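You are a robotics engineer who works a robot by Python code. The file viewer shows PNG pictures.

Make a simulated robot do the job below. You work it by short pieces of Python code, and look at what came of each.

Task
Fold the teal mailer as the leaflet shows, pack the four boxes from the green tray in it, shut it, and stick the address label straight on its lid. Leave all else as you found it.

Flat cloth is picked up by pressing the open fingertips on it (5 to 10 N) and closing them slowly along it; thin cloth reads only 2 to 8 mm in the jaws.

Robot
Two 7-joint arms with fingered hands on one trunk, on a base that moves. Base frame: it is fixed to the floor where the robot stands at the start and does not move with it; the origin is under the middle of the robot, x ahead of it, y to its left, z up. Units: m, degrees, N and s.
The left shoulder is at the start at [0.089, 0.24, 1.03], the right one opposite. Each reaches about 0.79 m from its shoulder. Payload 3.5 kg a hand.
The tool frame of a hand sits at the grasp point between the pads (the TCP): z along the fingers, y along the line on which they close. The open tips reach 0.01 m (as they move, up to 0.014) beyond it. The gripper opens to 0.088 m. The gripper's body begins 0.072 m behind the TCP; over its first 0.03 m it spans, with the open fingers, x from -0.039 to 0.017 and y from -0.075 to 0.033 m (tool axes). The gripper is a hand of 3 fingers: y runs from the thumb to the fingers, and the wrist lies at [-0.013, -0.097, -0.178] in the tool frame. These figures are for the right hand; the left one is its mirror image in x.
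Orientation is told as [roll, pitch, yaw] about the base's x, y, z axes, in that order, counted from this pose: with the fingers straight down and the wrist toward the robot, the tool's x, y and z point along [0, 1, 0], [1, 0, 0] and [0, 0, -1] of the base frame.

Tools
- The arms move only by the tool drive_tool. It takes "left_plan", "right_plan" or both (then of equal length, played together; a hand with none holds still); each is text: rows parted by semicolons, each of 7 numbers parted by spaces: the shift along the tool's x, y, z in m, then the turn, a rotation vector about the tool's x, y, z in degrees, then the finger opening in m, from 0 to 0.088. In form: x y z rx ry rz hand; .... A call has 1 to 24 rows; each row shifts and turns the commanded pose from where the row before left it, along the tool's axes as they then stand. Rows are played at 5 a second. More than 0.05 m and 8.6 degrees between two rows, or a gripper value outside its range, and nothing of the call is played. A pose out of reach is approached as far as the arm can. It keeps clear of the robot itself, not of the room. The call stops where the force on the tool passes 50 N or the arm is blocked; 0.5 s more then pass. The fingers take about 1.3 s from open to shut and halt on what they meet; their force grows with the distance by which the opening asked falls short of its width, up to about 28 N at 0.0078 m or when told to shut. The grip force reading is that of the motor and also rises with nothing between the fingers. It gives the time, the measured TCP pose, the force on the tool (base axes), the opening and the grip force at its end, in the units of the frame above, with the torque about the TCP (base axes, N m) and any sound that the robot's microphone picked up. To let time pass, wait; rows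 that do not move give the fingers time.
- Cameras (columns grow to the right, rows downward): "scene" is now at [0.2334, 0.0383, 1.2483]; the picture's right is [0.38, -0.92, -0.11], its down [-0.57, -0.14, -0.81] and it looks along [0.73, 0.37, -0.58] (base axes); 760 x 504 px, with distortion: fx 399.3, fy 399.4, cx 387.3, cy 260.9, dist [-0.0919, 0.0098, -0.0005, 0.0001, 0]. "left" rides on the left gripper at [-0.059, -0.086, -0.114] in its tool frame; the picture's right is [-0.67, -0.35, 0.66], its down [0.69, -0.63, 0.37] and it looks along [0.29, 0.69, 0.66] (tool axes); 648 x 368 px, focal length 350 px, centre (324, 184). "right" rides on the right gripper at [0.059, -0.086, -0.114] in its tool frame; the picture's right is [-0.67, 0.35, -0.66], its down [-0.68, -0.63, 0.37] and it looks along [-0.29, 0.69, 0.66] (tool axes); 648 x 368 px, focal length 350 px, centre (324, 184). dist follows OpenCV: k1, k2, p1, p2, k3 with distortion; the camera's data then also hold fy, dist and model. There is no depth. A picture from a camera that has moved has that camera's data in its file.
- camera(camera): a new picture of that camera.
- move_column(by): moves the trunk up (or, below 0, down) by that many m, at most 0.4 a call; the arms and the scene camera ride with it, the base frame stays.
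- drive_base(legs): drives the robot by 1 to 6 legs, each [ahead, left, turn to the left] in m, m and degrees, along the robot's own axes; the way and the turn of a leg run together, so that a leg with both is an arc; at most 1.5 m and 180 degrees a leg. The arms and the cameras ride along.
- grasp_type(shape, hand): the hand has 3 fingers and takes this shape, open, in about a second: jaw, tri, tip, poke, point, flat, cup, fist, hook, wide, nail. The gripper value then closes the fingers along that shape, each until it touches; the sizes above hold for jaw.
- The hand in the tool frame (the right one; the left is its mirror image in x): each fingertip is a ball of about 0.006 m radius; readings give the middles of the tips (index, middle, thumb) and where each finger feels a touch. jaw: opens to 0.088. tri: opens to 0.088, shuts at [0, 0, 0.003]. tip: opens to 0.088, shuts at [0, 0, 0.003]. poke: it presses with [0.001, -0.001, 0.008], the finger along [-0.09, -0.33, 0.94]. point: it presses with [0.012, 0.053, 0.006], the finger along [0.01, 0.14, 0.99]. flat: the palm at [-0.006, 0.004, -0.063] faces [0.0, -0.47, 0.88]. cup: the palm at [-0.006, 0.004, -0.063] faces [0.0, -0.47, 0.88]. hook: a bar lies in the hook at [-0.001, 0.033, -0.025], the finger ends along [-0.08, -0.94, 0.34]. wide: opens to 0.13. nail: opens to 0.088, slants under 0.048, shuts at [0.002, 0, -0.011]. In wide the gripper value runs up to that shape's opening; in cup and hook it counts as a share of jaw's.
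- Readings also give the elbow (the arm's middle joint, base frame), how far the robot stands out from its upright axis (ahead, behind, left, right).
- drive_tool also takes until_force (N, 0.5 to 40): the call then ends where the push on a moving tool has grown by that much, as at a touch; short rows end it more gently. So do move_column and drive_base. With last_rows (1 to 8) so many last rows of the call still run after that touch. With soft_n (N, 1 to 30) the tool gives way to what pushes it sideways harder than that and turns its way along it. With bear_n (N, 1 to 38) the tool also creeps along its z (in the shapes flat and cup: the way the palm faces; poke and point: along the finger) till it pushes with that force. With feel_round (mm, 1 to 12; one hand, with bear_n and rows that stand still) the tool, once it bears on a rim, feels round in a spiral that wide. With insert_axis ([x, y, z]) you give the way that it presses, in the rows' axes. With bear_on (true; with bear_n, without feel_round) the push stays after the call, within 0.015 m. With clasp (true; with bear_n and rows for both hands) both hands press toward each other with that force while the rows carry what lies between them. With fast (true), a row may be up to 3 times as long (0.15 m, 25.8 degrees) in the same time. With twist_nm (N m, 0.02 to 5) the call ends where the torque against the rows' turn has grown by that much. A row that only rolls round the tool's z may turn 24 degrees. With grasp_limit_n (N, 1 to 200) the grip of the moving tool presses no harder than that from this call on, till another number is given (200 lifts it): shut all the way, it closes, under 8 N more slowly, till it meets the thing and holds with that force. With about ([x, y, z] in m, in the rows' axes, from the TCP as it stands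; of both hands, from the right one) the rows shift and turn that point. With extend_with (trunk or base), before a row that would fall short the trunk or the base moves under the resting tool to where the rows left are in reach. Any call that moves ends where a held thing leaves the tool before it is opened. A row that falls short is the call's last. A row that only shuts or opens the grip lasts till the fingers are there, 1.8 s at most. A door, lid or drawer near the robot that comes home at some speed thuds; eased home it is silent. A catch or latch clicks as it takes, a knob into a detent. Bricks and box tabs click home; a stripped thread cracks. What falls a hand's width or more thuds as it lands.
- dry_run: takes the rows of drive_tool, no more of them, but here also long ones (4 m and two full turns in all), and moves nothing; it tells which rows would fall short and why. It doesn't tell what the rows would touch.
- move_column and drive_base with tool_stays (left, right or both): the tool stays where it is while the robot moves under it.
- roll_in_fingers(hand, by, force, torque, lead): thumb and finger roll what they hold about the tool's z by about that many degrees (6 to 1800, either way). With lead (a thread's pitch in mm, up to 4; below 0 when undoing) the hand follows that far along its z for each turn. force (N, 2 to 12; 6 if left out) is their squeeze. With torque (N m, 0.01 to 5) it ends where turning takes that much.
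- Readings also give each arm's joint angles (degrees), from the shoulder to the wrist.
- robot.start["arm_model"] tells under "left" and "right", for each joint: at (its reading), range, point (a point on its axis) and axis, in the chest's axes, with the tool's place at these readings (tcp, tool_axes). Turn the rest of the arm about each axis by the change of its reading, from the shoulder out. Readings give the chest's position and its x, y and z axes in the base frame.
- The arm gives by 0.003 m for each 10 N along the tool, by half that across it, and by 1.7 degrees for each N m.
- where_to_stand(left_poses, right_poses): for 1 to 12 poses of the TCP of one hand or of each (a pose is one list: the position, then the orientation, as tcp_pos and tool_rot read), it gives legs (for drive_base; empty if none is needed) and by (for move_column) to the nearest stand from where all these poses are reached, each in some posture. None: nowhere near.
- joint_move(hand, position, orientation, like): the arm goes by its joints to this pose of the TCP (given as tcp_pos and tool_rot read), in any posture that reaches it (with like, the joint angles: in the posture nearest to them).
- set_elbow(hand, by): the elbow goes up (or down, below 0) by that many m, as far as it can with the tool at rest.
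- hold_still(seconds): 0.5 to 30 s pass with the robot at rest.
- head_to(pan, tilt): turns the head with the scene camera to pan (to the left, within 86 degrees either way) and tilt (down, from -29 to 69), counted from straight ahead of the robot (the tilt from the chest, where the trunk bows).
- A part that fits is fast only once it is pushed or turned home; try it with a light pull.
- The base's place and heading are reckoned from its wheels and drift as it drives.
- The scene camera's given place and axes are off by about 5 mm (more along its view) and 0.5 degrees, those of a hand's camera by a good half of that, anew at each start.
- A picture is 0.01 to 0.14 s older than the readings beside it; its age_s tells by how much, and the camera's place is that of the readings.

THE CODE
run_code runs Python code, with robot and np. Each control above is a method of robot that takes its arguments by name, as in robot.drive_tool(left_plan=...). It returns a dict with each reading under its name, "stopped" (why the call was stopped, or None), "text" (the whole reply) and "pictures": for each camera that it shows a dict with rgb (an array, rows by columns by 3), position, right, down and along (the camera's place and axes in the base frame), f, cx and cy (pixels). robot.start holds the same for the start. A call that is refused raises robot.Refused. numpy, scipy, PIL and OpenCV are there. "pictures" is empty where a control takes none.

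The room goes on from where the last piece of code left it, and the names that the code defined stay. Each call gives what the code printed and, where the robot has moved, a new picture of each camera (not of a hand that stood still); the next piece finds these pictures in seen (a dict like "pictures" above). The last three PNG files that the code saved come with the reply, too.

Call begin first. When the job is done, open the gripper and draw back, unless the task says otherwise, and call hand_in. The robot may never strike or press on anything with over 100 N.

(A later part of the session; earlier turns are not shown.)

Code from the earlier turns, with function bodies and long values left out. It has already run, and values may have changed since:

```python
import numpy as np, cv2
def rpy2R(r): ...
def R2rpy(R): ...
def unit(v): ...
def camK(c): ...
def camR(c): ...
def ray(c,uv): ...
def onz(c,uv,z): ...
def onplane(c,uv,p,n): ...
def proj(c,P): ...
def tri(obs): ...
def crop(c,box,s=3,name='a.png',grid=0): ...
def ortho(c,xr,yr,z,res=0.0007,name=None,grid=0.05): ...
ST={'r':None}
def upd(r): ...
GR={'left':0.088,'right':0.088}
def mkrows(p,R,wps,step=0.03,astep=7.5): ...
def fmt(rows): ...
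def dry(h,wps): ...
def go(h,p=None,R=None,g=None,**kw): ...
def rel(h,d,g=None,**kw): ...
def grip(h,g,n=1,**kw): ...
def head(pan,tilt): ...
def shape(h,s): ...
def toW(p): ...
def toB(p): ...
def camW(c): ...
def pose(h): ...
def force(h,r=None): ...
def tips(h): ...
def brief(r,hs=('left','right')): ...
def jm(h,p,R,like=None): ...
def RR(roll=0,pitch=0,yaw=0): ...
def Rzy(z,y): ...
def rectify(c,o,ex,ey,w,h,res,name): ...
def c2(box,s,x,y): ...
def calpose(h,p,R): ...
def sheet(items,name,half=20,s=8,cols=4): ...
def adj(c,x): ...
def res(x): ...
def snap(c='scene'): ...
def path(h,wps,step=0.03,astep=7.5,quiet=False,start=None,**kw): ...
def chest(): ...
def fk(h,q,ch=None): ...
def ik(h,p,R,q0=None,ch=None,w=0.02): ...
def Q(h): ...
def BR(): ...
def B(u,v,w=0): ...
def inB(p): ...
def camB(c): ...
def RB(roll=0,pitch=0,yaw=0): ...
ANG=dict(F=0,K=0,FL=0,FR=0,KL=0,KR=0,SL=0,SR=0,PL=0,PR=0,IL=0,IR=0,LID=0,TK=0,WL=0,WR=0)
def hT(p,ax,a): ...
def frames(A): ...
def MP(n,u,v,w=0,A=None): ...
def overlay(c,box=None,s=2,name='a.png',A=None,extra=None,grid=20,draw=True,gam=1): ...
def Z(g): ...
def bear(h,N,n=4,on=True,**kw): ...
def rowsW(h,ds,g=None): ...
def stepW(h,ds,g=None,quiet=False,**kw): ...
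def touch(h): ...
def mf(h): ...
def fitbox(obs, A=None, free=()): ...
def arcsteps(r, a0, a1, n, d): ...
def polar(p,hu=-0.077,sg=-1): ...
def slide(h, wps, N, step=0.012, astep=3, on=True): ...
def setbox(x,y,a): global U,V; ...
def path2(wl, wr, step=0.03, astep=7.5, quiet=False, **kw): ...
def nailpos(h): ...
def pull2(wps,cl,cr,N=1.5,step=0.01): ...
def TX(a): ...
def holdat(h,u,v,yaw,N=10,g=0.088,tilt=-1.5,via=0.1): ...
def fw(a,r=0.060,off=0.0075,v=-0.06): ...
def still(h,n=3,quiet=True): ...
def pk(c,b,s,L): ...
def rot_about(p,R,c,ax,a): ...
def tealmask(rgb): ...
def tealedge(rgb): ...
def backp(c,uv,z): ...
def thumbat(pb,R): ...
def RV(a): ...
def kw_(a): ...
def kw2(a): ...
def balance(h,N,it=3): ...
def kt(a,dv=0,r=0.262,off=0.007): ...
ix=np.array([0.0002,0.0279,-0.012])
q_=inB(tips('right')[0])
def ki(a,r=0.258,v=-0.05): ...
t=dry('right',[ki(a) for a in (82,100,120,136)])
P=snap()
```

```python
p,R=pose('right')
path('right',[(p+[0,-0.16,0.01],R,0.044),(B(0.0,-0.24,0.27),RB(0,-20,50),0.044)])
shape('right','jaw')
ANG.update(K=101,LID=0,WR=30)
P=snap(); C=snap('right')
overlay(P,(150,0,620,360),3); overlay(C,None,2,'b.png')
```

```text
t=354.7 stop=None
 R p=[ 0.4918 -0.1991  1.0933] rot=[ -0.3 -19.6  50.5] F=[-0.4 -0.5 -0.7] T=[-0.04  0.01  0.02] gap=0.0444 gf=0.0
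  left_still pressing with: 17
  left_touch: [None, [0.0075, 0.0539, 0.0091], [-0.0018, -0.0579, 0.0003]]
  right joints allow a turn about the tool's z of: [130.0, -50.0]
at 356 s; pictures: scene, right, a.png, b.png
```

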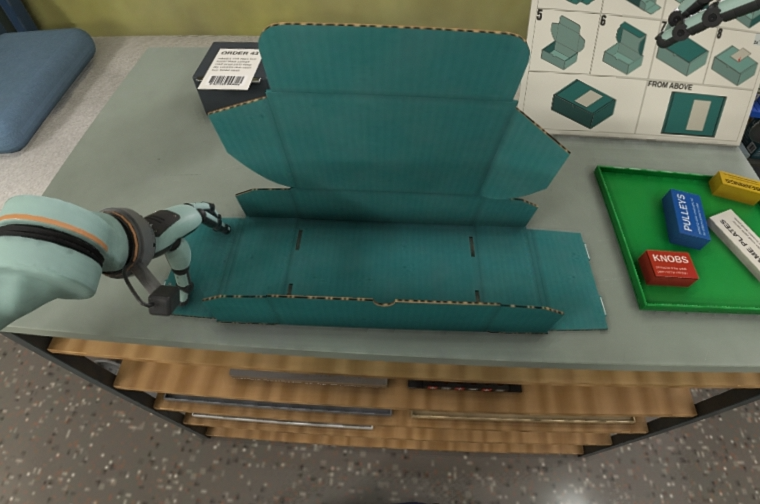

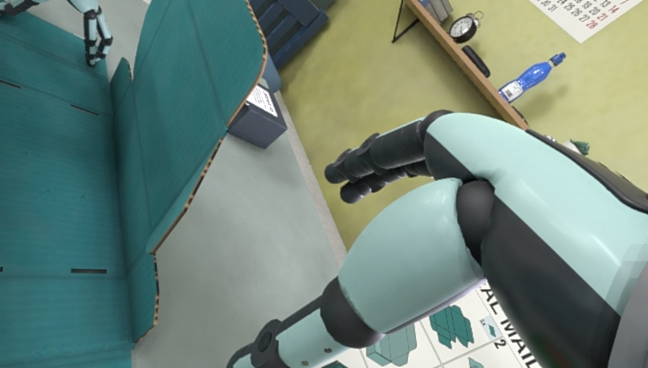

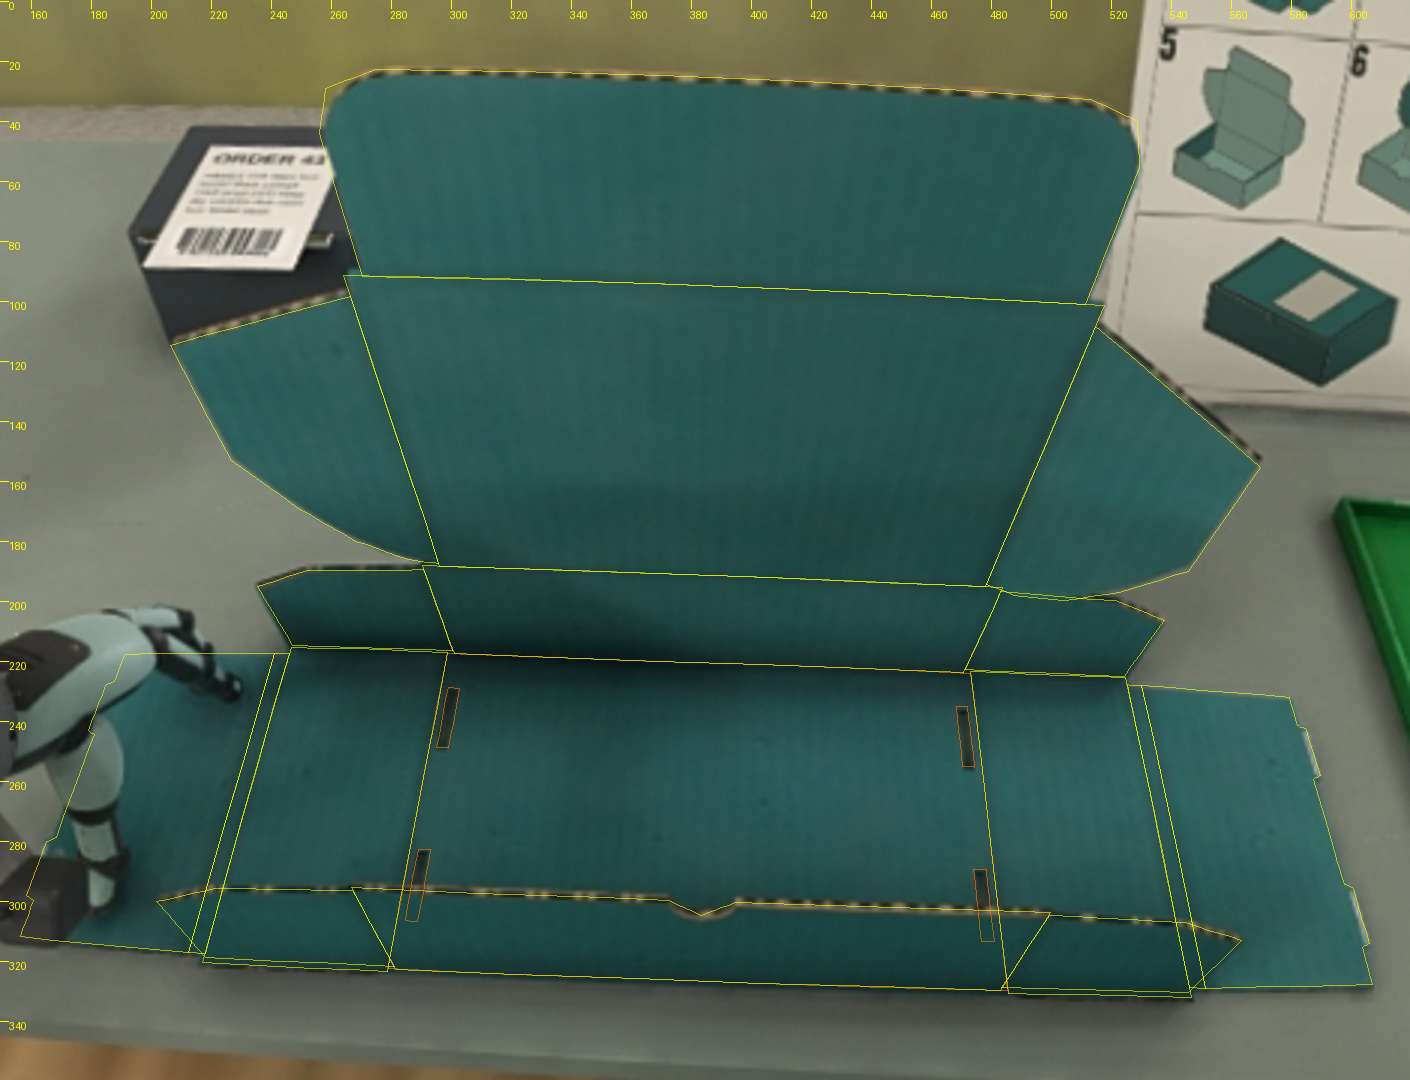

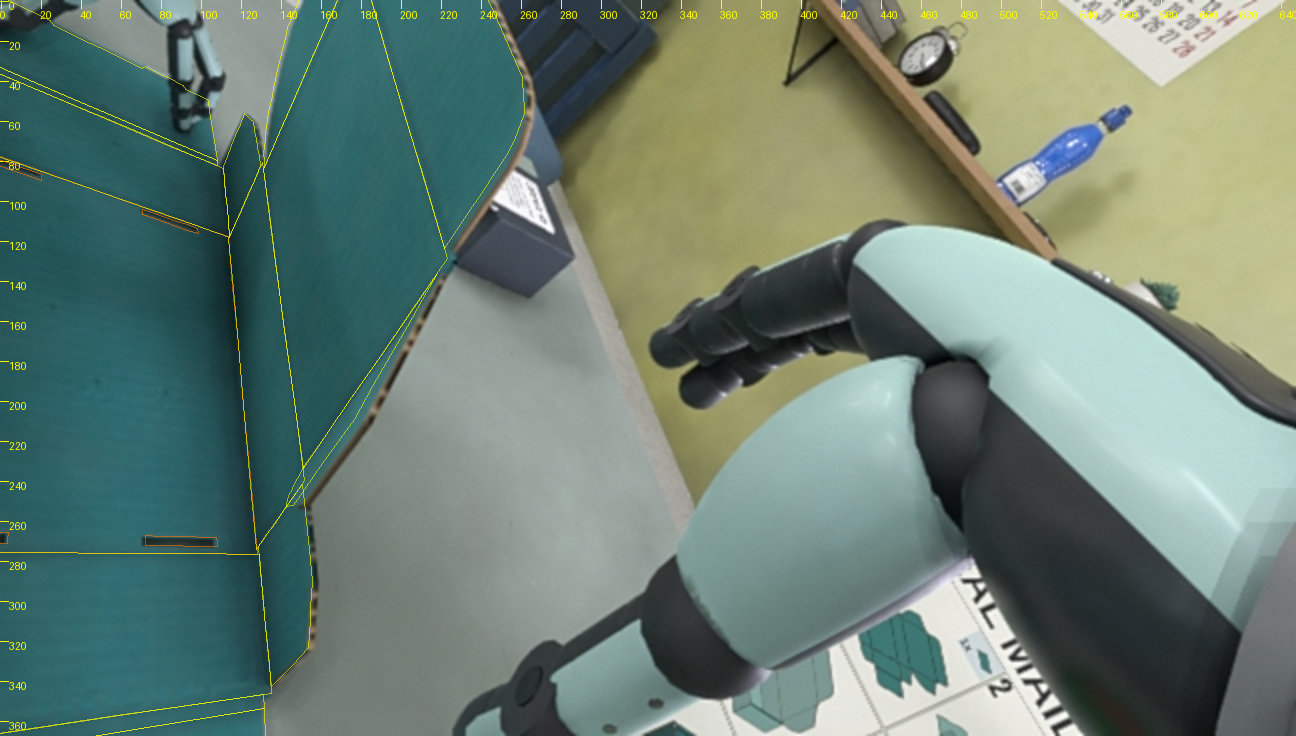

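```python
ANG.update(K=100.5,WR=27)
def sc(a,v,h,yaw,g,back=0,K=None):
    K=ANG['K'] if K is None else K
    R=RV(K-90)@RB(0,-25,yaw)
    p=MP('K',0.077+h,v,-a,{'K':K})-R@np.array([0.005,g/2+0.006,0.002])-R[:,2]*back
    return (p,R,g)
W_=[sc(0.02,-0.116,0.195,35,0.07,0.06),sc(0.02,-0.116,0.195,35,0.07),sc(0.0085,-0.112,0.195,50,0.05),sc(0.0075,-0.109,0.195,70,0.042),sc(0.0075,-0.108,0.195,92,0.039)]
t=dry('right',W_); print(t)
if t.startswith('every'):
    path('right',W_[:1],quiet=True); path('right',W_[1:2],step=0.01,until_force=2)
    C=snap('right'); overlay(C,None,2,'b.png')
```

```text
every row is in reach
right fingertips at the last pose, as now bent (base frame): [[0.604, 0.031, 1.023], [0.616, 0.038, 1.025], [0.652, -0.046, 0.984]]
t=362.1 stop=None
 R p=[ 0.5228 -0.1037  0.9944] rot=[ -7.2 -33.3  39.3] F=[-0.2  0.4  0.9] T=[0. 0. 0.] gap=0.0718 gf=0.1
  left_still pressing with: 17
  left_touch: [None, [0.0084, 0.0522, 0.0085], [-0.0001, -0.0581, -0.0006]]
  right joints allow a turn about the tool's z of: [60.0, -180.0]
at 362 s; pictures: scene, right, b.png
```

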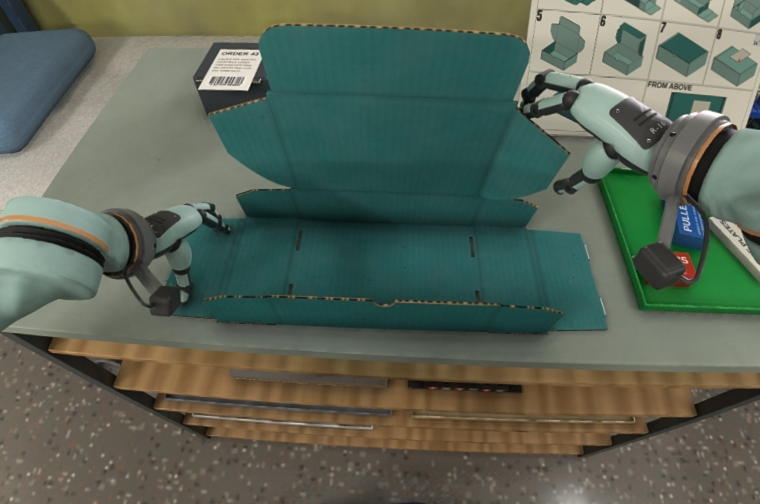

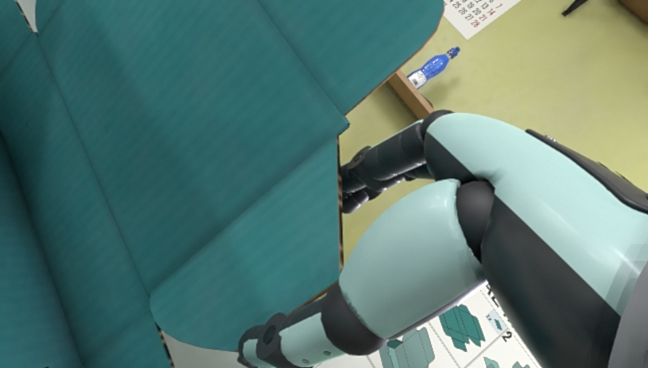

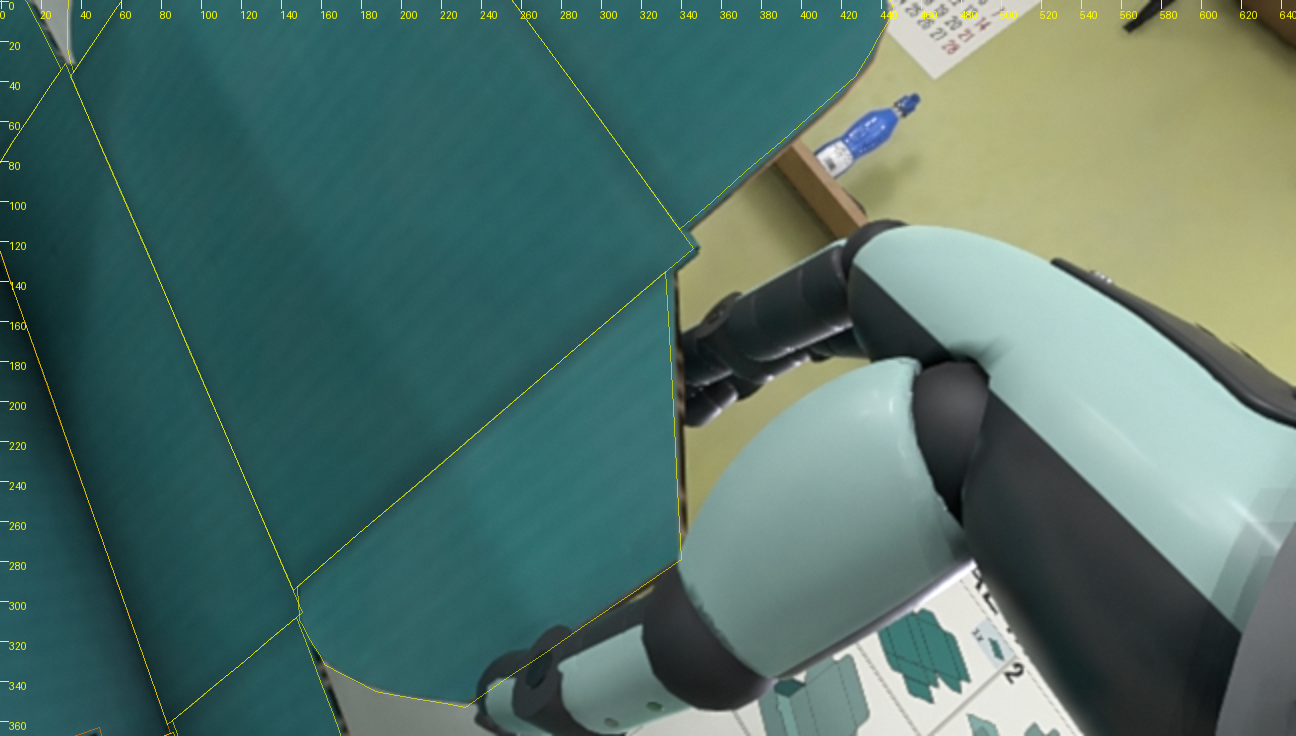

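```python
path('right',W_[2:],step=0.008,astep=4,quiet=True); still('right',3); print(mf('right'),touch('right'),inB(tips('right')))
C=snap('right'); overlay(C,None,2,'b.png',A={'WR':-25})
path('right',[sc(0.0075,-0.108,0.195,92,0.039,K=k) for k in (92,85,78)],step=0.008,quiet=True); still('right',3); print(mf('right'),touch('right'))
path('right',[sc(0.012,-0.110,0.195,72,0.05,K=82),sc(0.02,-0.116,0.195,50,0.07,K=87),sc(0.02,-0.116,0.195,45,0.075,0.07,K=87)],step=0.01,astep=4,quiet=True)
ANG.update(K=88,WR=0)
P=snap(); C=snap('right')
overlay(P,(150,0,620,360),3); overlay(C,None,2,'c.png')
```

```text
[-0.38 -0.05  0.76] [array([ 0.0391, -0.1126,  0.2112]), None, array([ 0.0612, -0.149 ,  0.1765])] [[ 0.0499 -0.1092  0.1933]
 [ 0.0624 -0.1088  0.1959]
 [ 0.0566 -0.1508  0.1755]]
[-0.35  0.39 -0.12] [array([ 0.1015, -0.111 ,  0.2107]), None, array([ 0.113 , -0.1524,  0.1721])]
at 374 s; pictures: scene, right, b.png, a.png, c.png
```

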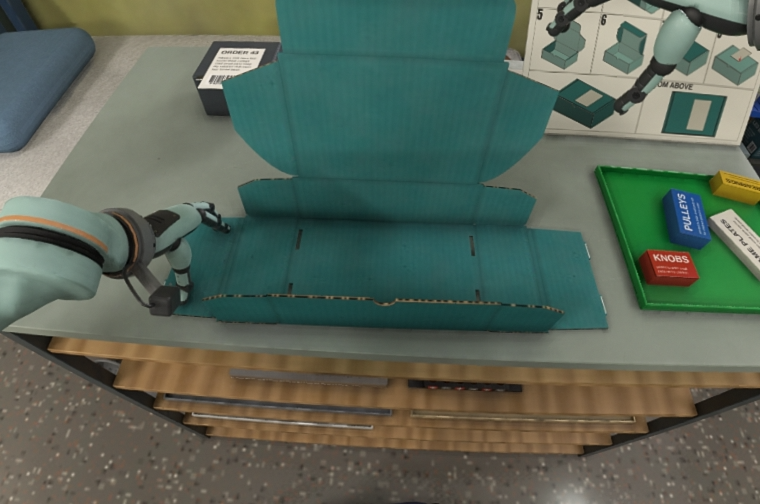

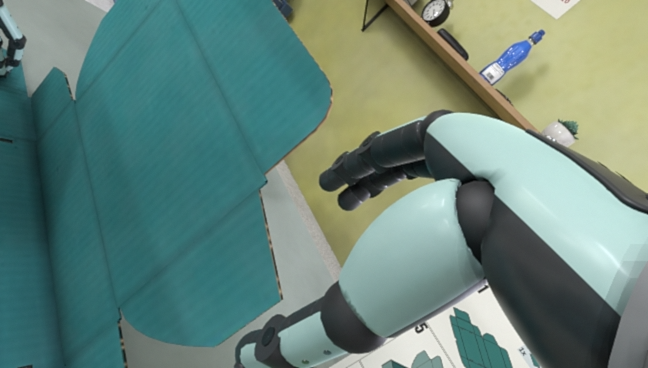

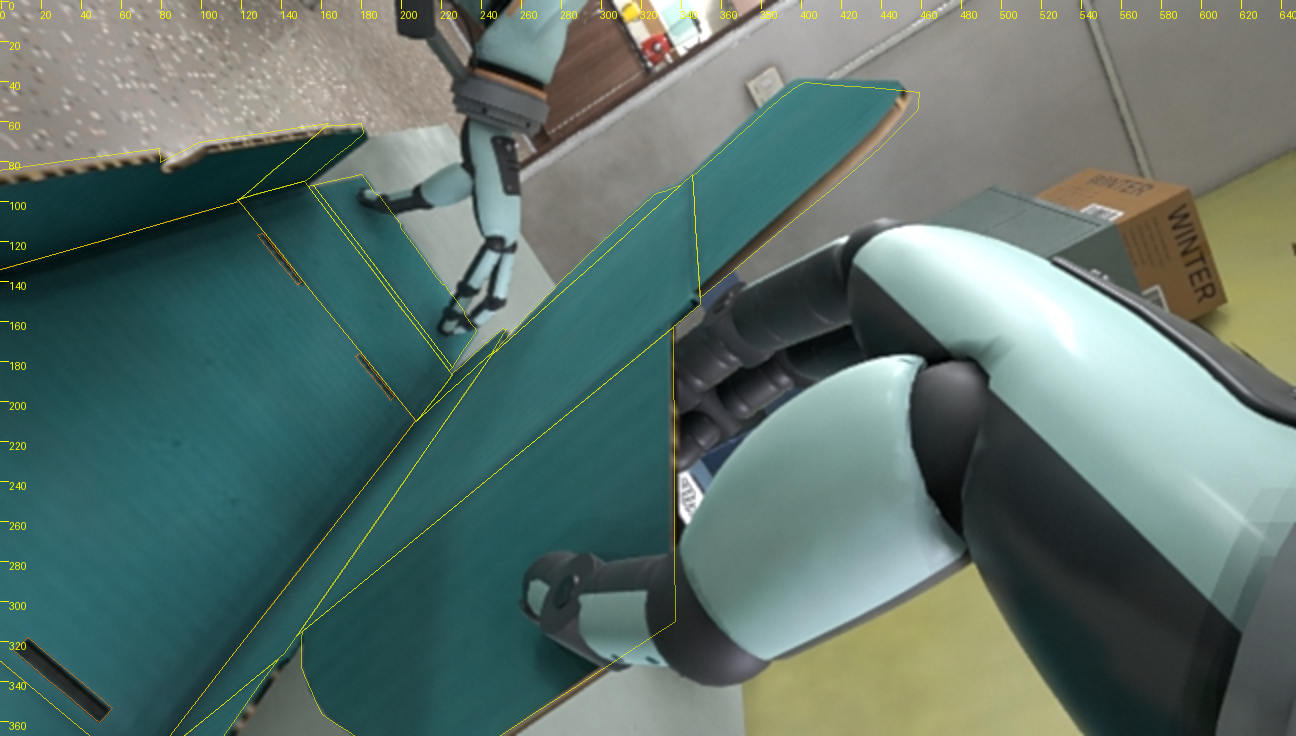

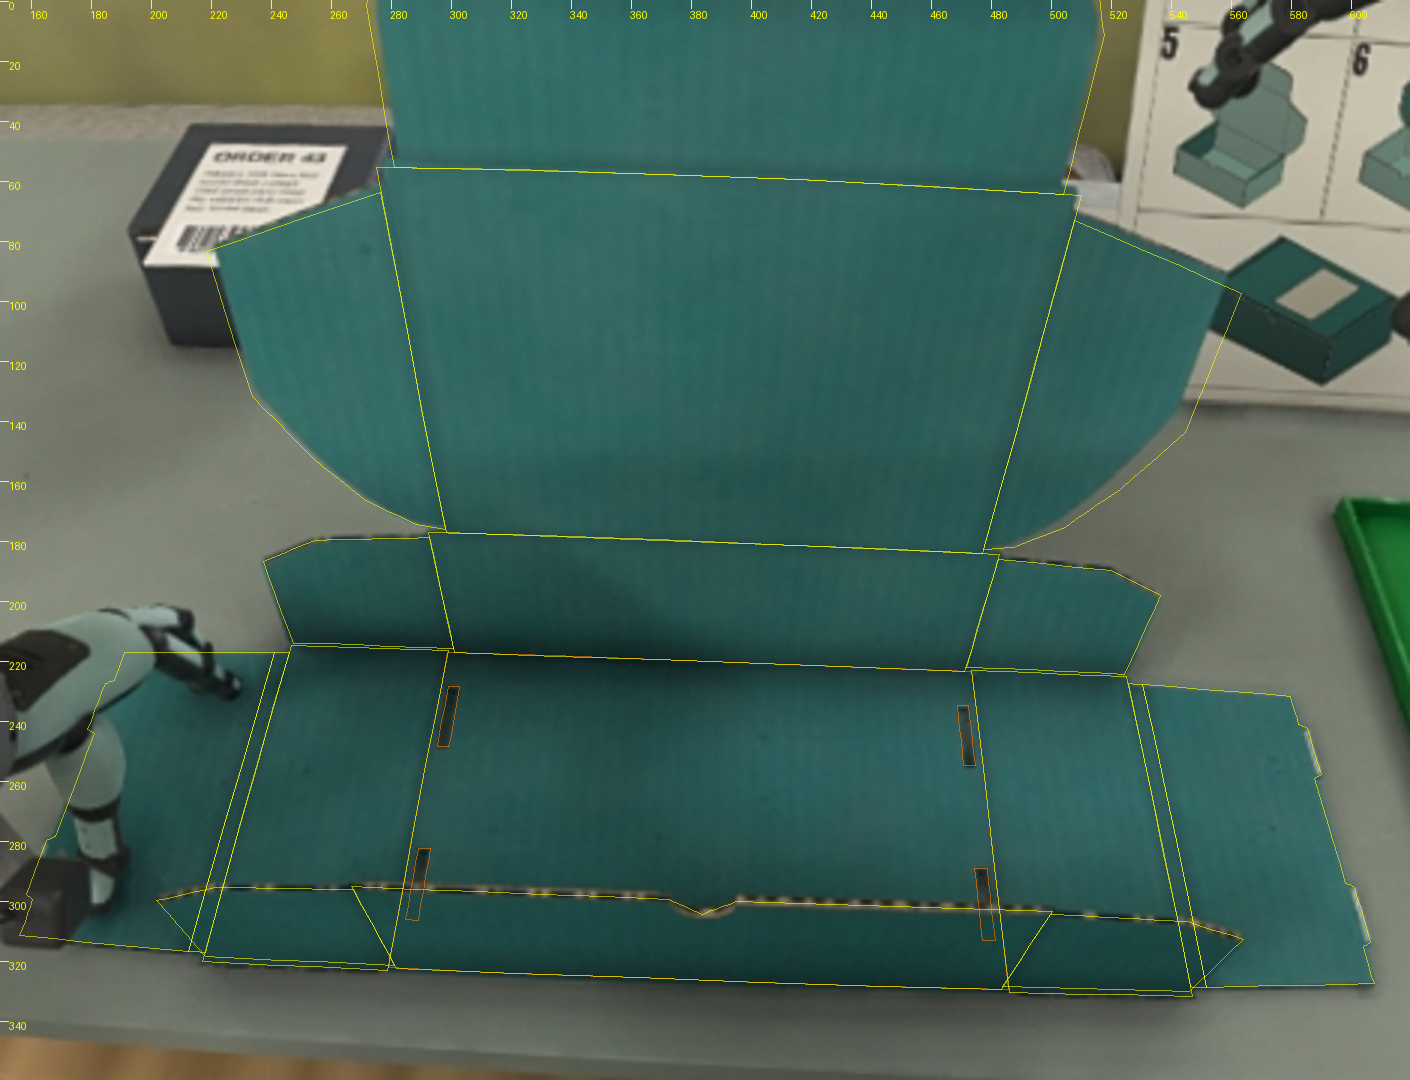

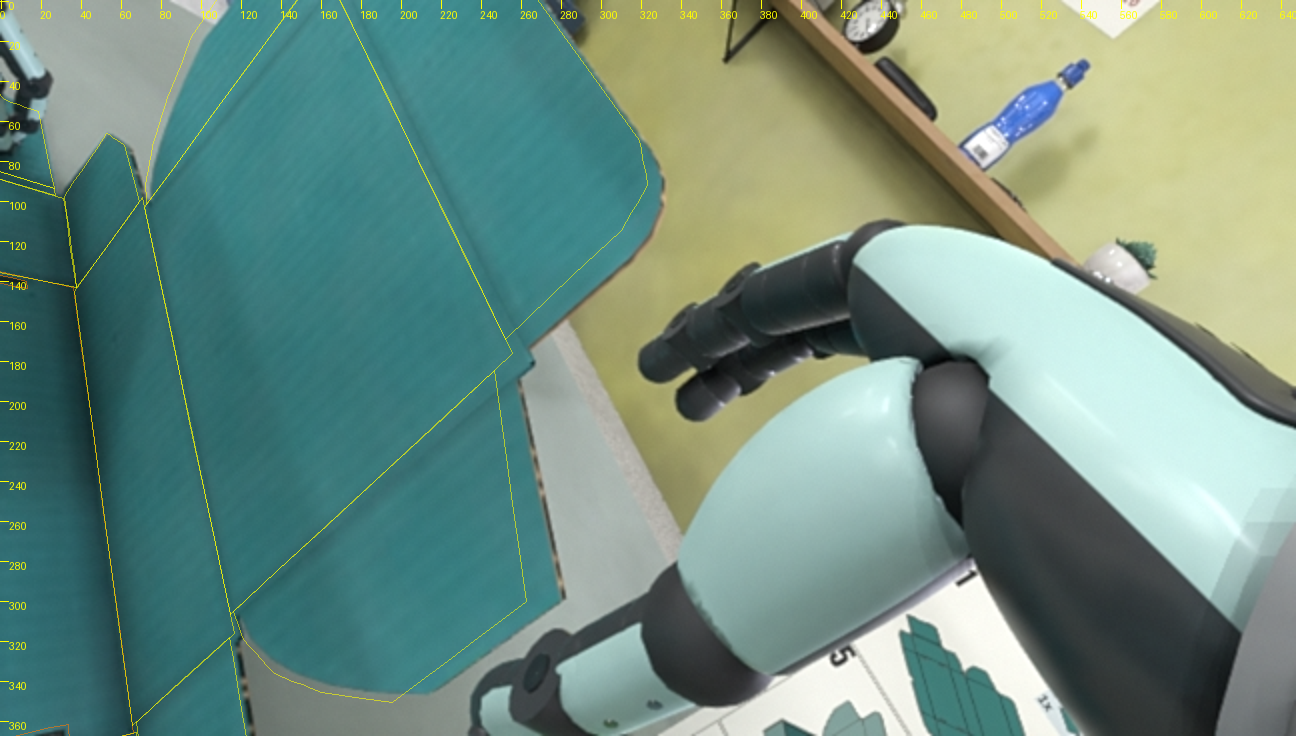

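```python
ANG.update(K=87.5,LID=-1.5,WR=-3)
p,R=pose('left')
path('left',[(p+[0,0,0.10],R,0.088)],quiet=True)
path('right',[(B(-0.05,-0.26,0.2),RB(0,-25,70),0.05)],quiet=True)
shape('right','poke'); GR['right']=0
r=upd(robot.drive_base(legs=[[-0.005,0.012,-8]],tool_stays='both'))
r=upd(robot.move_column(by=0.08,tool_stays='both')); print(chest(),r['robot x, y, heading'],r['stopped'])
head(0,48)
path('left',[(B(-0.005,0.15,0.12),RB(0,0,-80)@TX(-2.5),0.075)],quiet=True)
holdat('left',-0.002,0.035,-85,12,g=0.075,tilt=-2.5,via=0.12)
P=snap(); overlay(P,(150,40,620,400),3)
```

```text
(array([0.0201, 0.0338, 1.1477]), array([[ 0.9896, -0.003 ,  0.1438],
       [ 0.003 ,  1.    ,  0.0001],
       [-0.1438,  0.0003,  0.9896]])) [0.083, -0.0868, 21.7] None
over [-0.0013  0.0345  0.0223] [ 57.2  40.  -51.7  94.8 101.3 -70.1 -12.2]
t=393.0 stop=None
 L p=[0.4853 0.0719 0.8328] rot=[ -0.2  -1.9 -83.9] F=[ 0.1 -2.7 12.7] T=[0.55 0.08 0.  ] gap=0.0772 gf=0.0
  left_mean force: [1.16, -1.66, 10.35]
  left_still pressing with: 12
  left_touch: [None, None, [-0.0006, -0.0486, 0.007]]
  right_mean force: [0.08, -0.05, -0.26]
  left joints allow a turn about the tool's z of: [220.0, -140.0]
at 393 s; pictures: scene, right, left, a.png
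```

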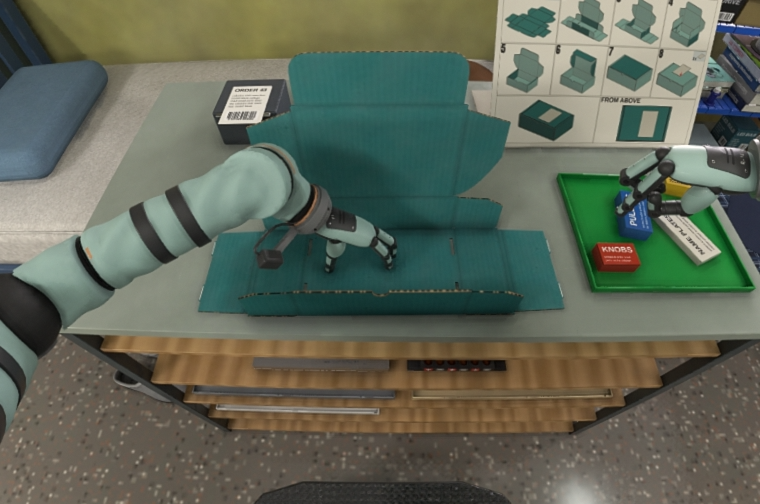

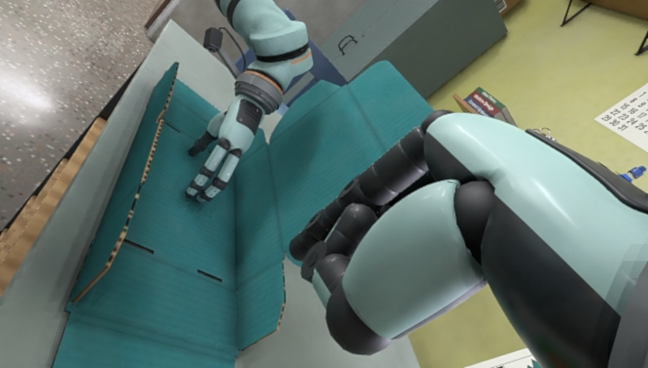

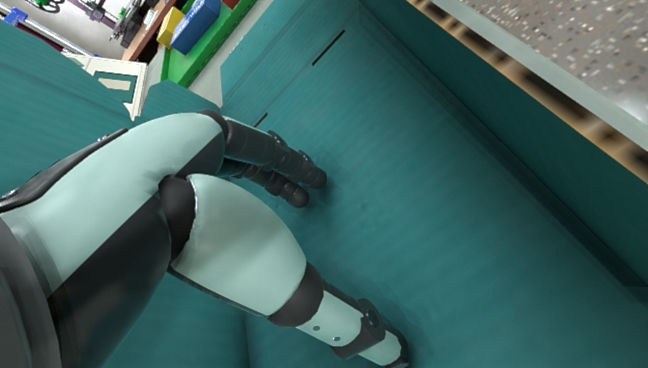

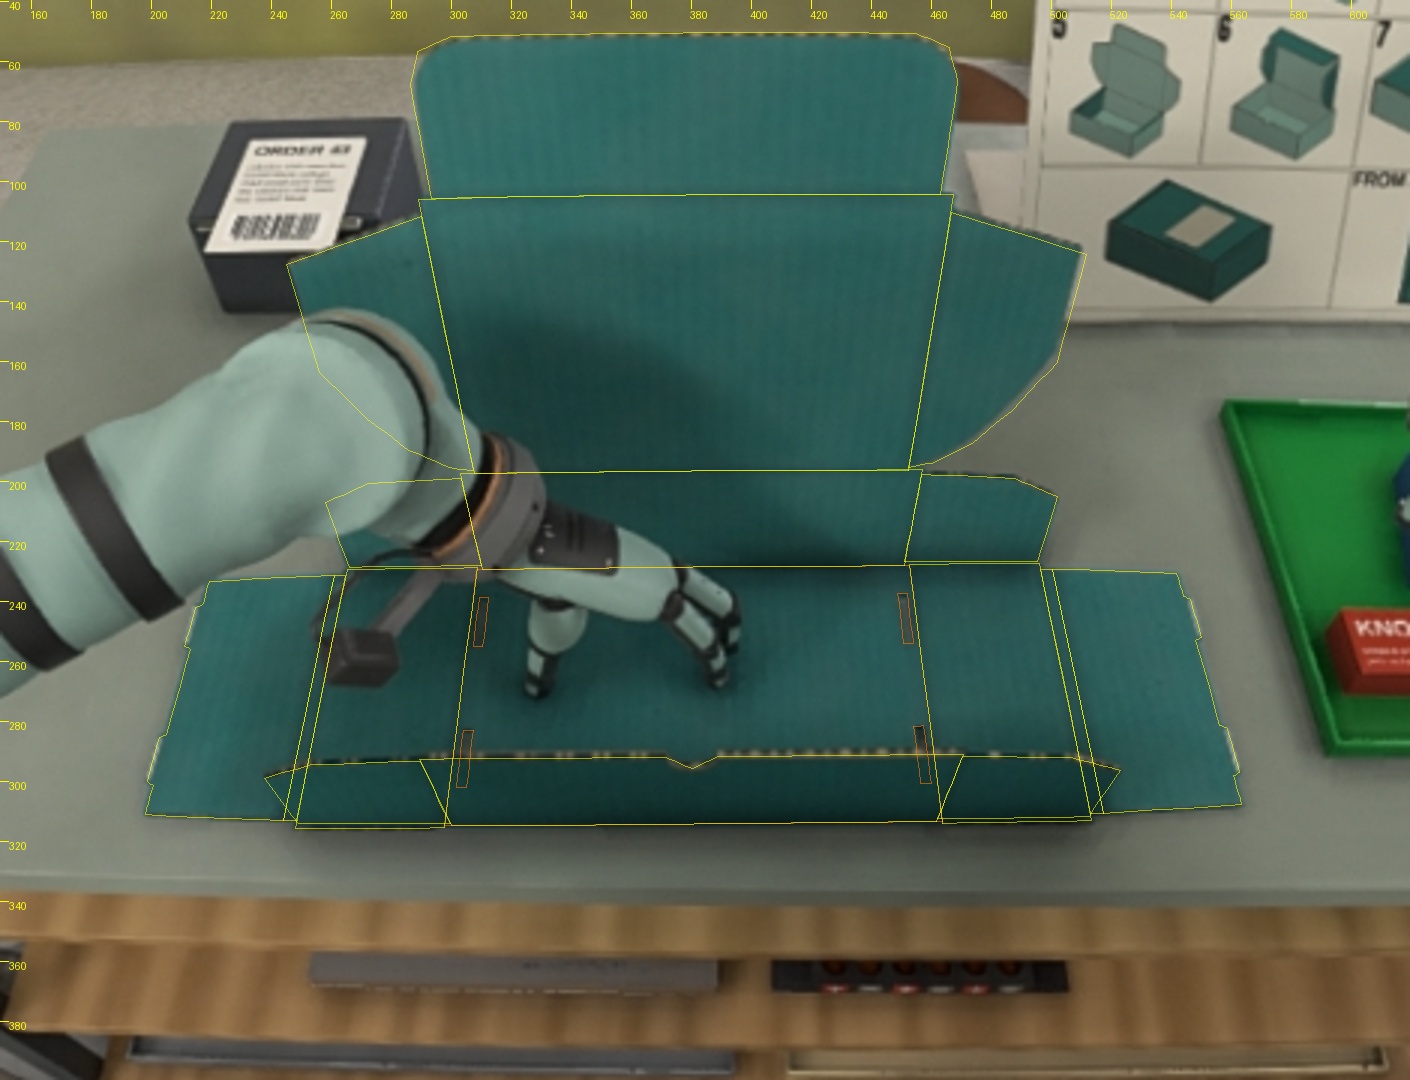

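```python
balance('left',12)
PK={'right':np.array([0.0021,0.0002,0.0021]),'left':np.array([-0.0021,0.0002,0.0021])}
def ear(h,n,psi,r=0.056,z=0.043,off=0.0085,dz=0,yaw=80,pit=-28):
    s=1 if n[1]=='L' else -1; su=-1 if n[0]=='F' else 1
    R=RB(0,pit,-s*yaw)
    p=MP(n,su*(0.077+z),s*(0.1145+r),-off,{n:psi,n[0]:89})+[0,0,dz]
    return (p-R@PK[h],R,0.0)
W_=[ear('right','FR',-15,dz=0.06),ear('right','FR',-15)]+[ear('right','FR',a) for a in (0,20,40,60,80,95,110,122)]
t=dry('right',W_); print(t)
if t.startswith('every'):
    path('right',W_[:2],quiet=True); print(Q('right'),toW(ST['r']['right_elbow']))
    for w in (W_[2:5],W_[5:8],W_[8:]):
        r=path('right',w,step=0.008,quiet=True); still('right',3); print(inB(tips('right')[0]),mf('right'),touch('right'))
        if r['stopped']: break
    P=snap(); overlay(P,(300,160,600,360),4,A={'FR':122,'F':89})
```

```text
t=394.4 stop=None
 L p=[0.4853 0.072  0.8325] rot=[  0.2  -1.3 -84.1] F=[ 2.5  0.  13.5] T=[ 0.06 -0.06 -0.07] gap=0.0739 gf=0.0
  left_mean force: [0.47, 1.18, 11.95]
  left_still pressing with: 12
  left_touch: [None, [0.0079, 0.0449, 0.0103], [-0.0015, -0.0496, 0.007]]
  right_mean force: [-0.08, 0.09, 0.06]
  left joints allow a turn about the tool's z of: [220.0, -140.0]
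every row is in reach
right fingertips at the last pose, as now bent (base frame): [[0.541, 0.003, 0.865], [0.555, -0.018, 0.901], [0.542, -0.018, 0.896]]
[ 45.8  80.  -65.9 116.7 -35.5  31.5  77.6] [ 0.1919 -0.479   1.1075]
[-0.0478 -0.1646  0.0453] [-1.15 -0.14 -0.12] [array([-0.0435, -0.1599,  0.0471]), None, None]
[-0.0214 -0.1211  0.0466] [-0.36 -0.57  0.01] [array([-0.0207, -0.1153,  0.0637]), None, None]
[-0.0265 -0.0948  0.0434] [ 0.22 -0.47 -0.04] [array([-0.0294, -0.0894,  0.0606]), None, None]
at 406 s; pictures: scene, right, a.png
```

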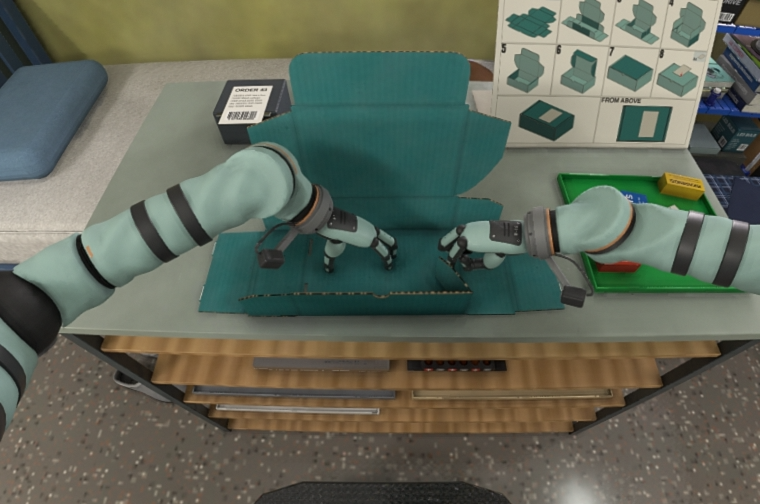

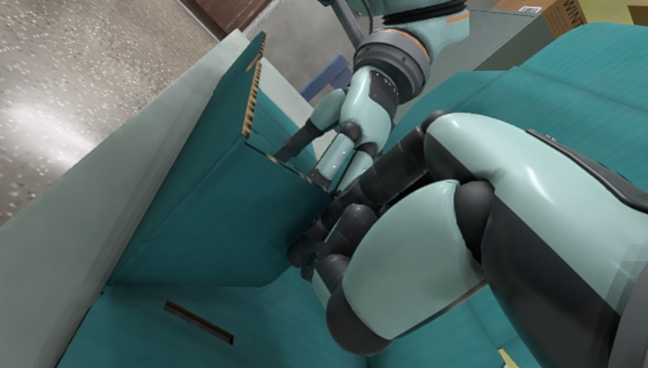

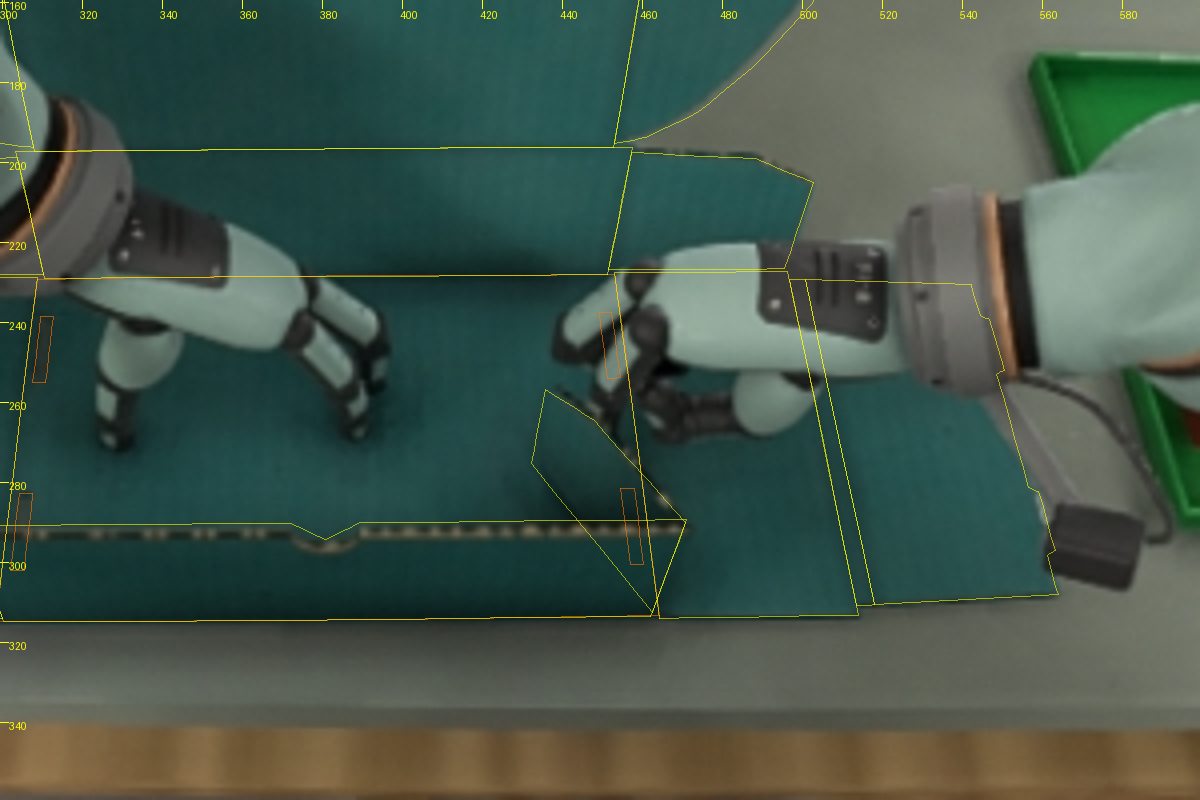

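```python
path('right',[ear('right','FR',a) for a in (110,95,80,65)],step=0.012,quiet=True)
Rk=RB(0,-28,80)
path('right',[(B(-0.02,-0.21,0.06)-Rk@PK['right'],Rk,0)],quiet=True)
P=snap(); overlay(P,(300,160,600,360),4,A={'FR':90})
C=snap('right'); overlay(C,None,2,'b.png',A={'FR':90})
W_=[(B(0.03,-0.22,0.05)-Rk@PK['right'],Rk,0),(B(0.105,-0.215,0.045)-Rk@PK['right'],Rk,0),ear('right','KR',-15,r=0.06)]+[ear('right','KR',a,r=0.06 if a<50 else 0.056) for a in (0,20,40,60,80,95,110,122)]
print(dry('right',W_),Q('right'))
```

```text
every row is in reach
right fingertips at the last pose, as now bent (base frame): [[0.588, 0.022, 0.862], [0.603, 0.002, 0.897], [0.589, 0.001, 0.893]] [ 53.1  76.1 -64.7  96.7 -36.3  50.7  71.2]
at 410 s; pictures: scene, right, a.png, b.png
```

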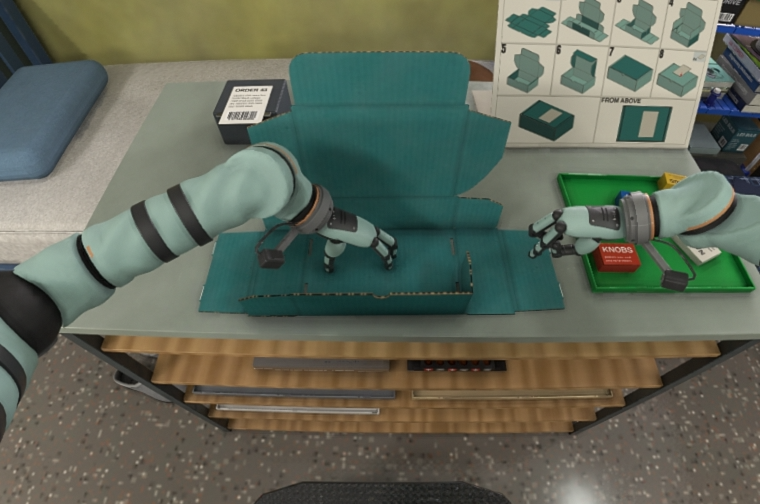

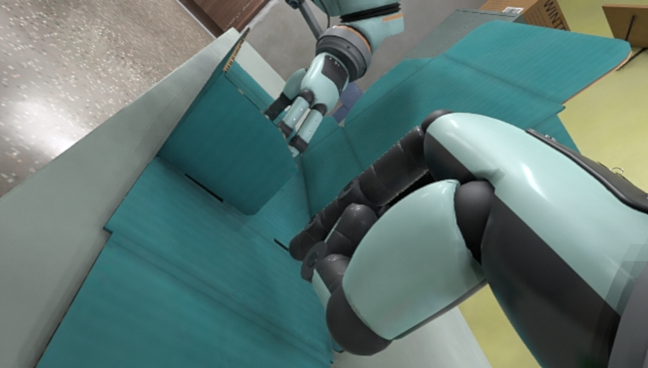

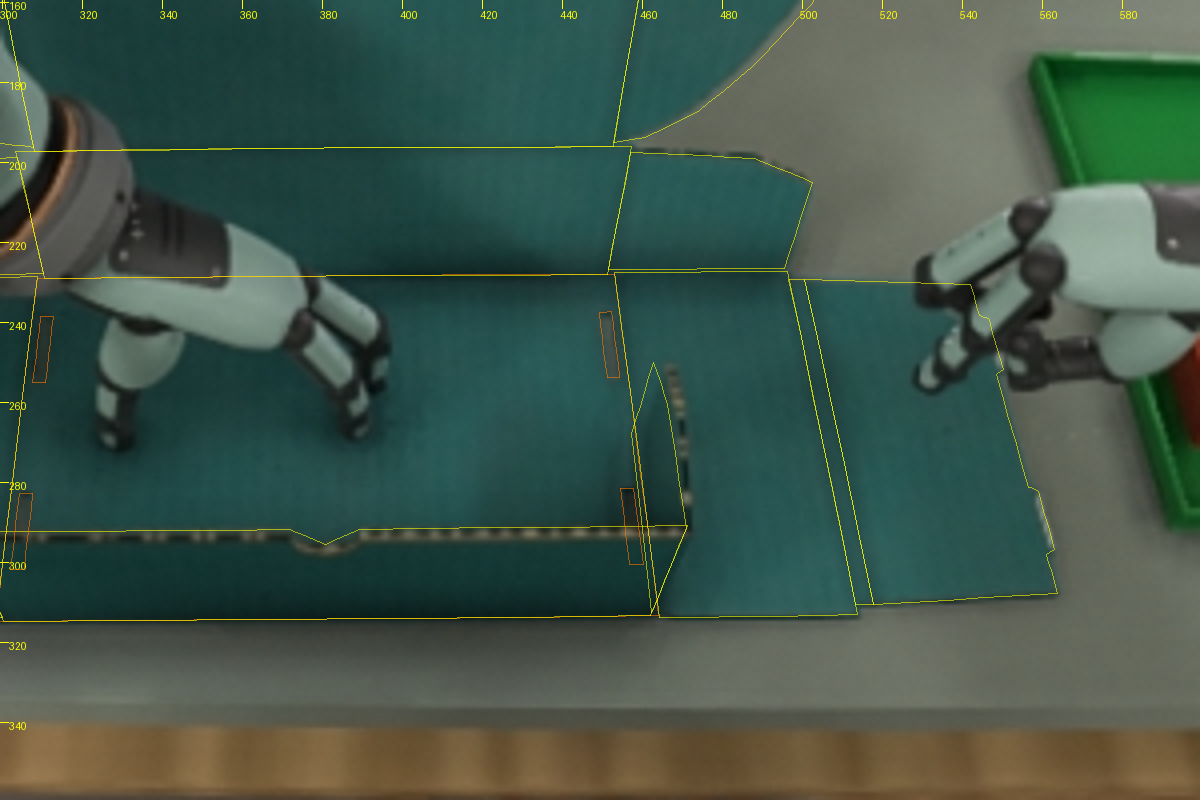

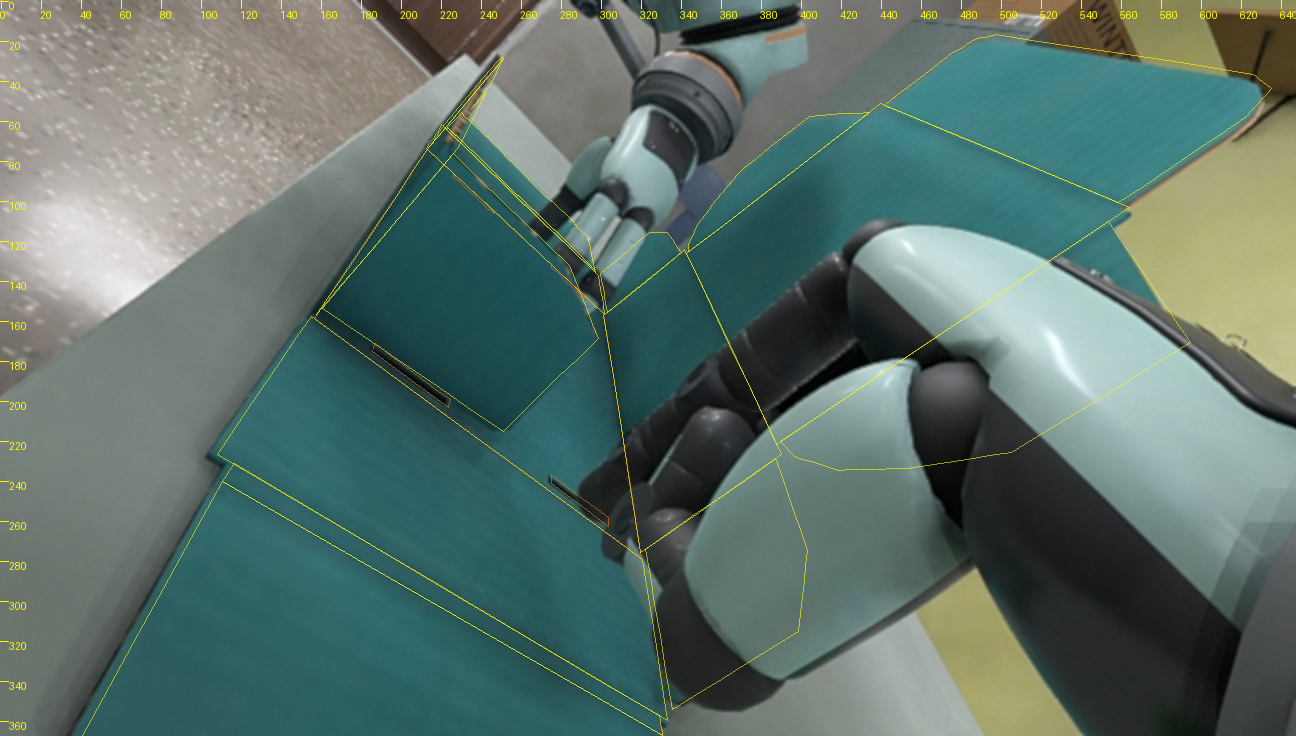

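```python
ANG.update(F=86,FR=84)
path('right',W_[:3],step=0.02,quiet=True)
for w in (W_[3:6],W_[6:9],W_[9:]+[ear('right','KR',131)]):
    r=path('right',w,step=0.008,quiet=True); still('right',3); print(inB(tips('right')[0]),mf('right'),touch('right'))
    if r['stopped']: break
P=snap(); overlay(P,(300,160,600,360),4,'b.png',A={'KR':131})
path('right',[ear('right','KR',a) for a in (115,100,85,72)],step=0.012,quiet=True)
path('right',[ear('right','FR',a) for a in (72,85,100,115,125,132)],step=0.012,quiet=True); still('right',3); print(inB(tips('right')[0]),mf('right'),touch('right'))
path('right',[ear('right','FR',a) for a in (115,100,85,72)]+[(B(-0.01,-0.21,0.07)-Rk@PK['right'],Rk,0)],step=0.012,quiet=True)
P=snap(); overlay(P,(300,160,600,360),4,A={'FR':92,'KR':92})
```

```text
[ 0.0451 -0.1679  0.0441] [ 3.98 -3.04  0.94] [array([ 0.0426, -0.1648,  0.042 ]), None, None]
[ 0.0212 -0.1184  0.0444] [ 0.43 -0.61 -0.01] [array([ 0.0189, -0.1114,  0.0474]), None, None]
[ 0.0313 -0.0845  0.044 ] [-0.58 -0.91  0.34] [array([ 0.0372, -0.0797,  0.0453]), None, None]
[-0.0308 -0.0848  0.0458] [ 0.22 -0.58  0.05] [array([-0.0322, -0.0788,  0.0436]), None, None]
at 431 s; pictures: scene, right, b.png, a.png
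```

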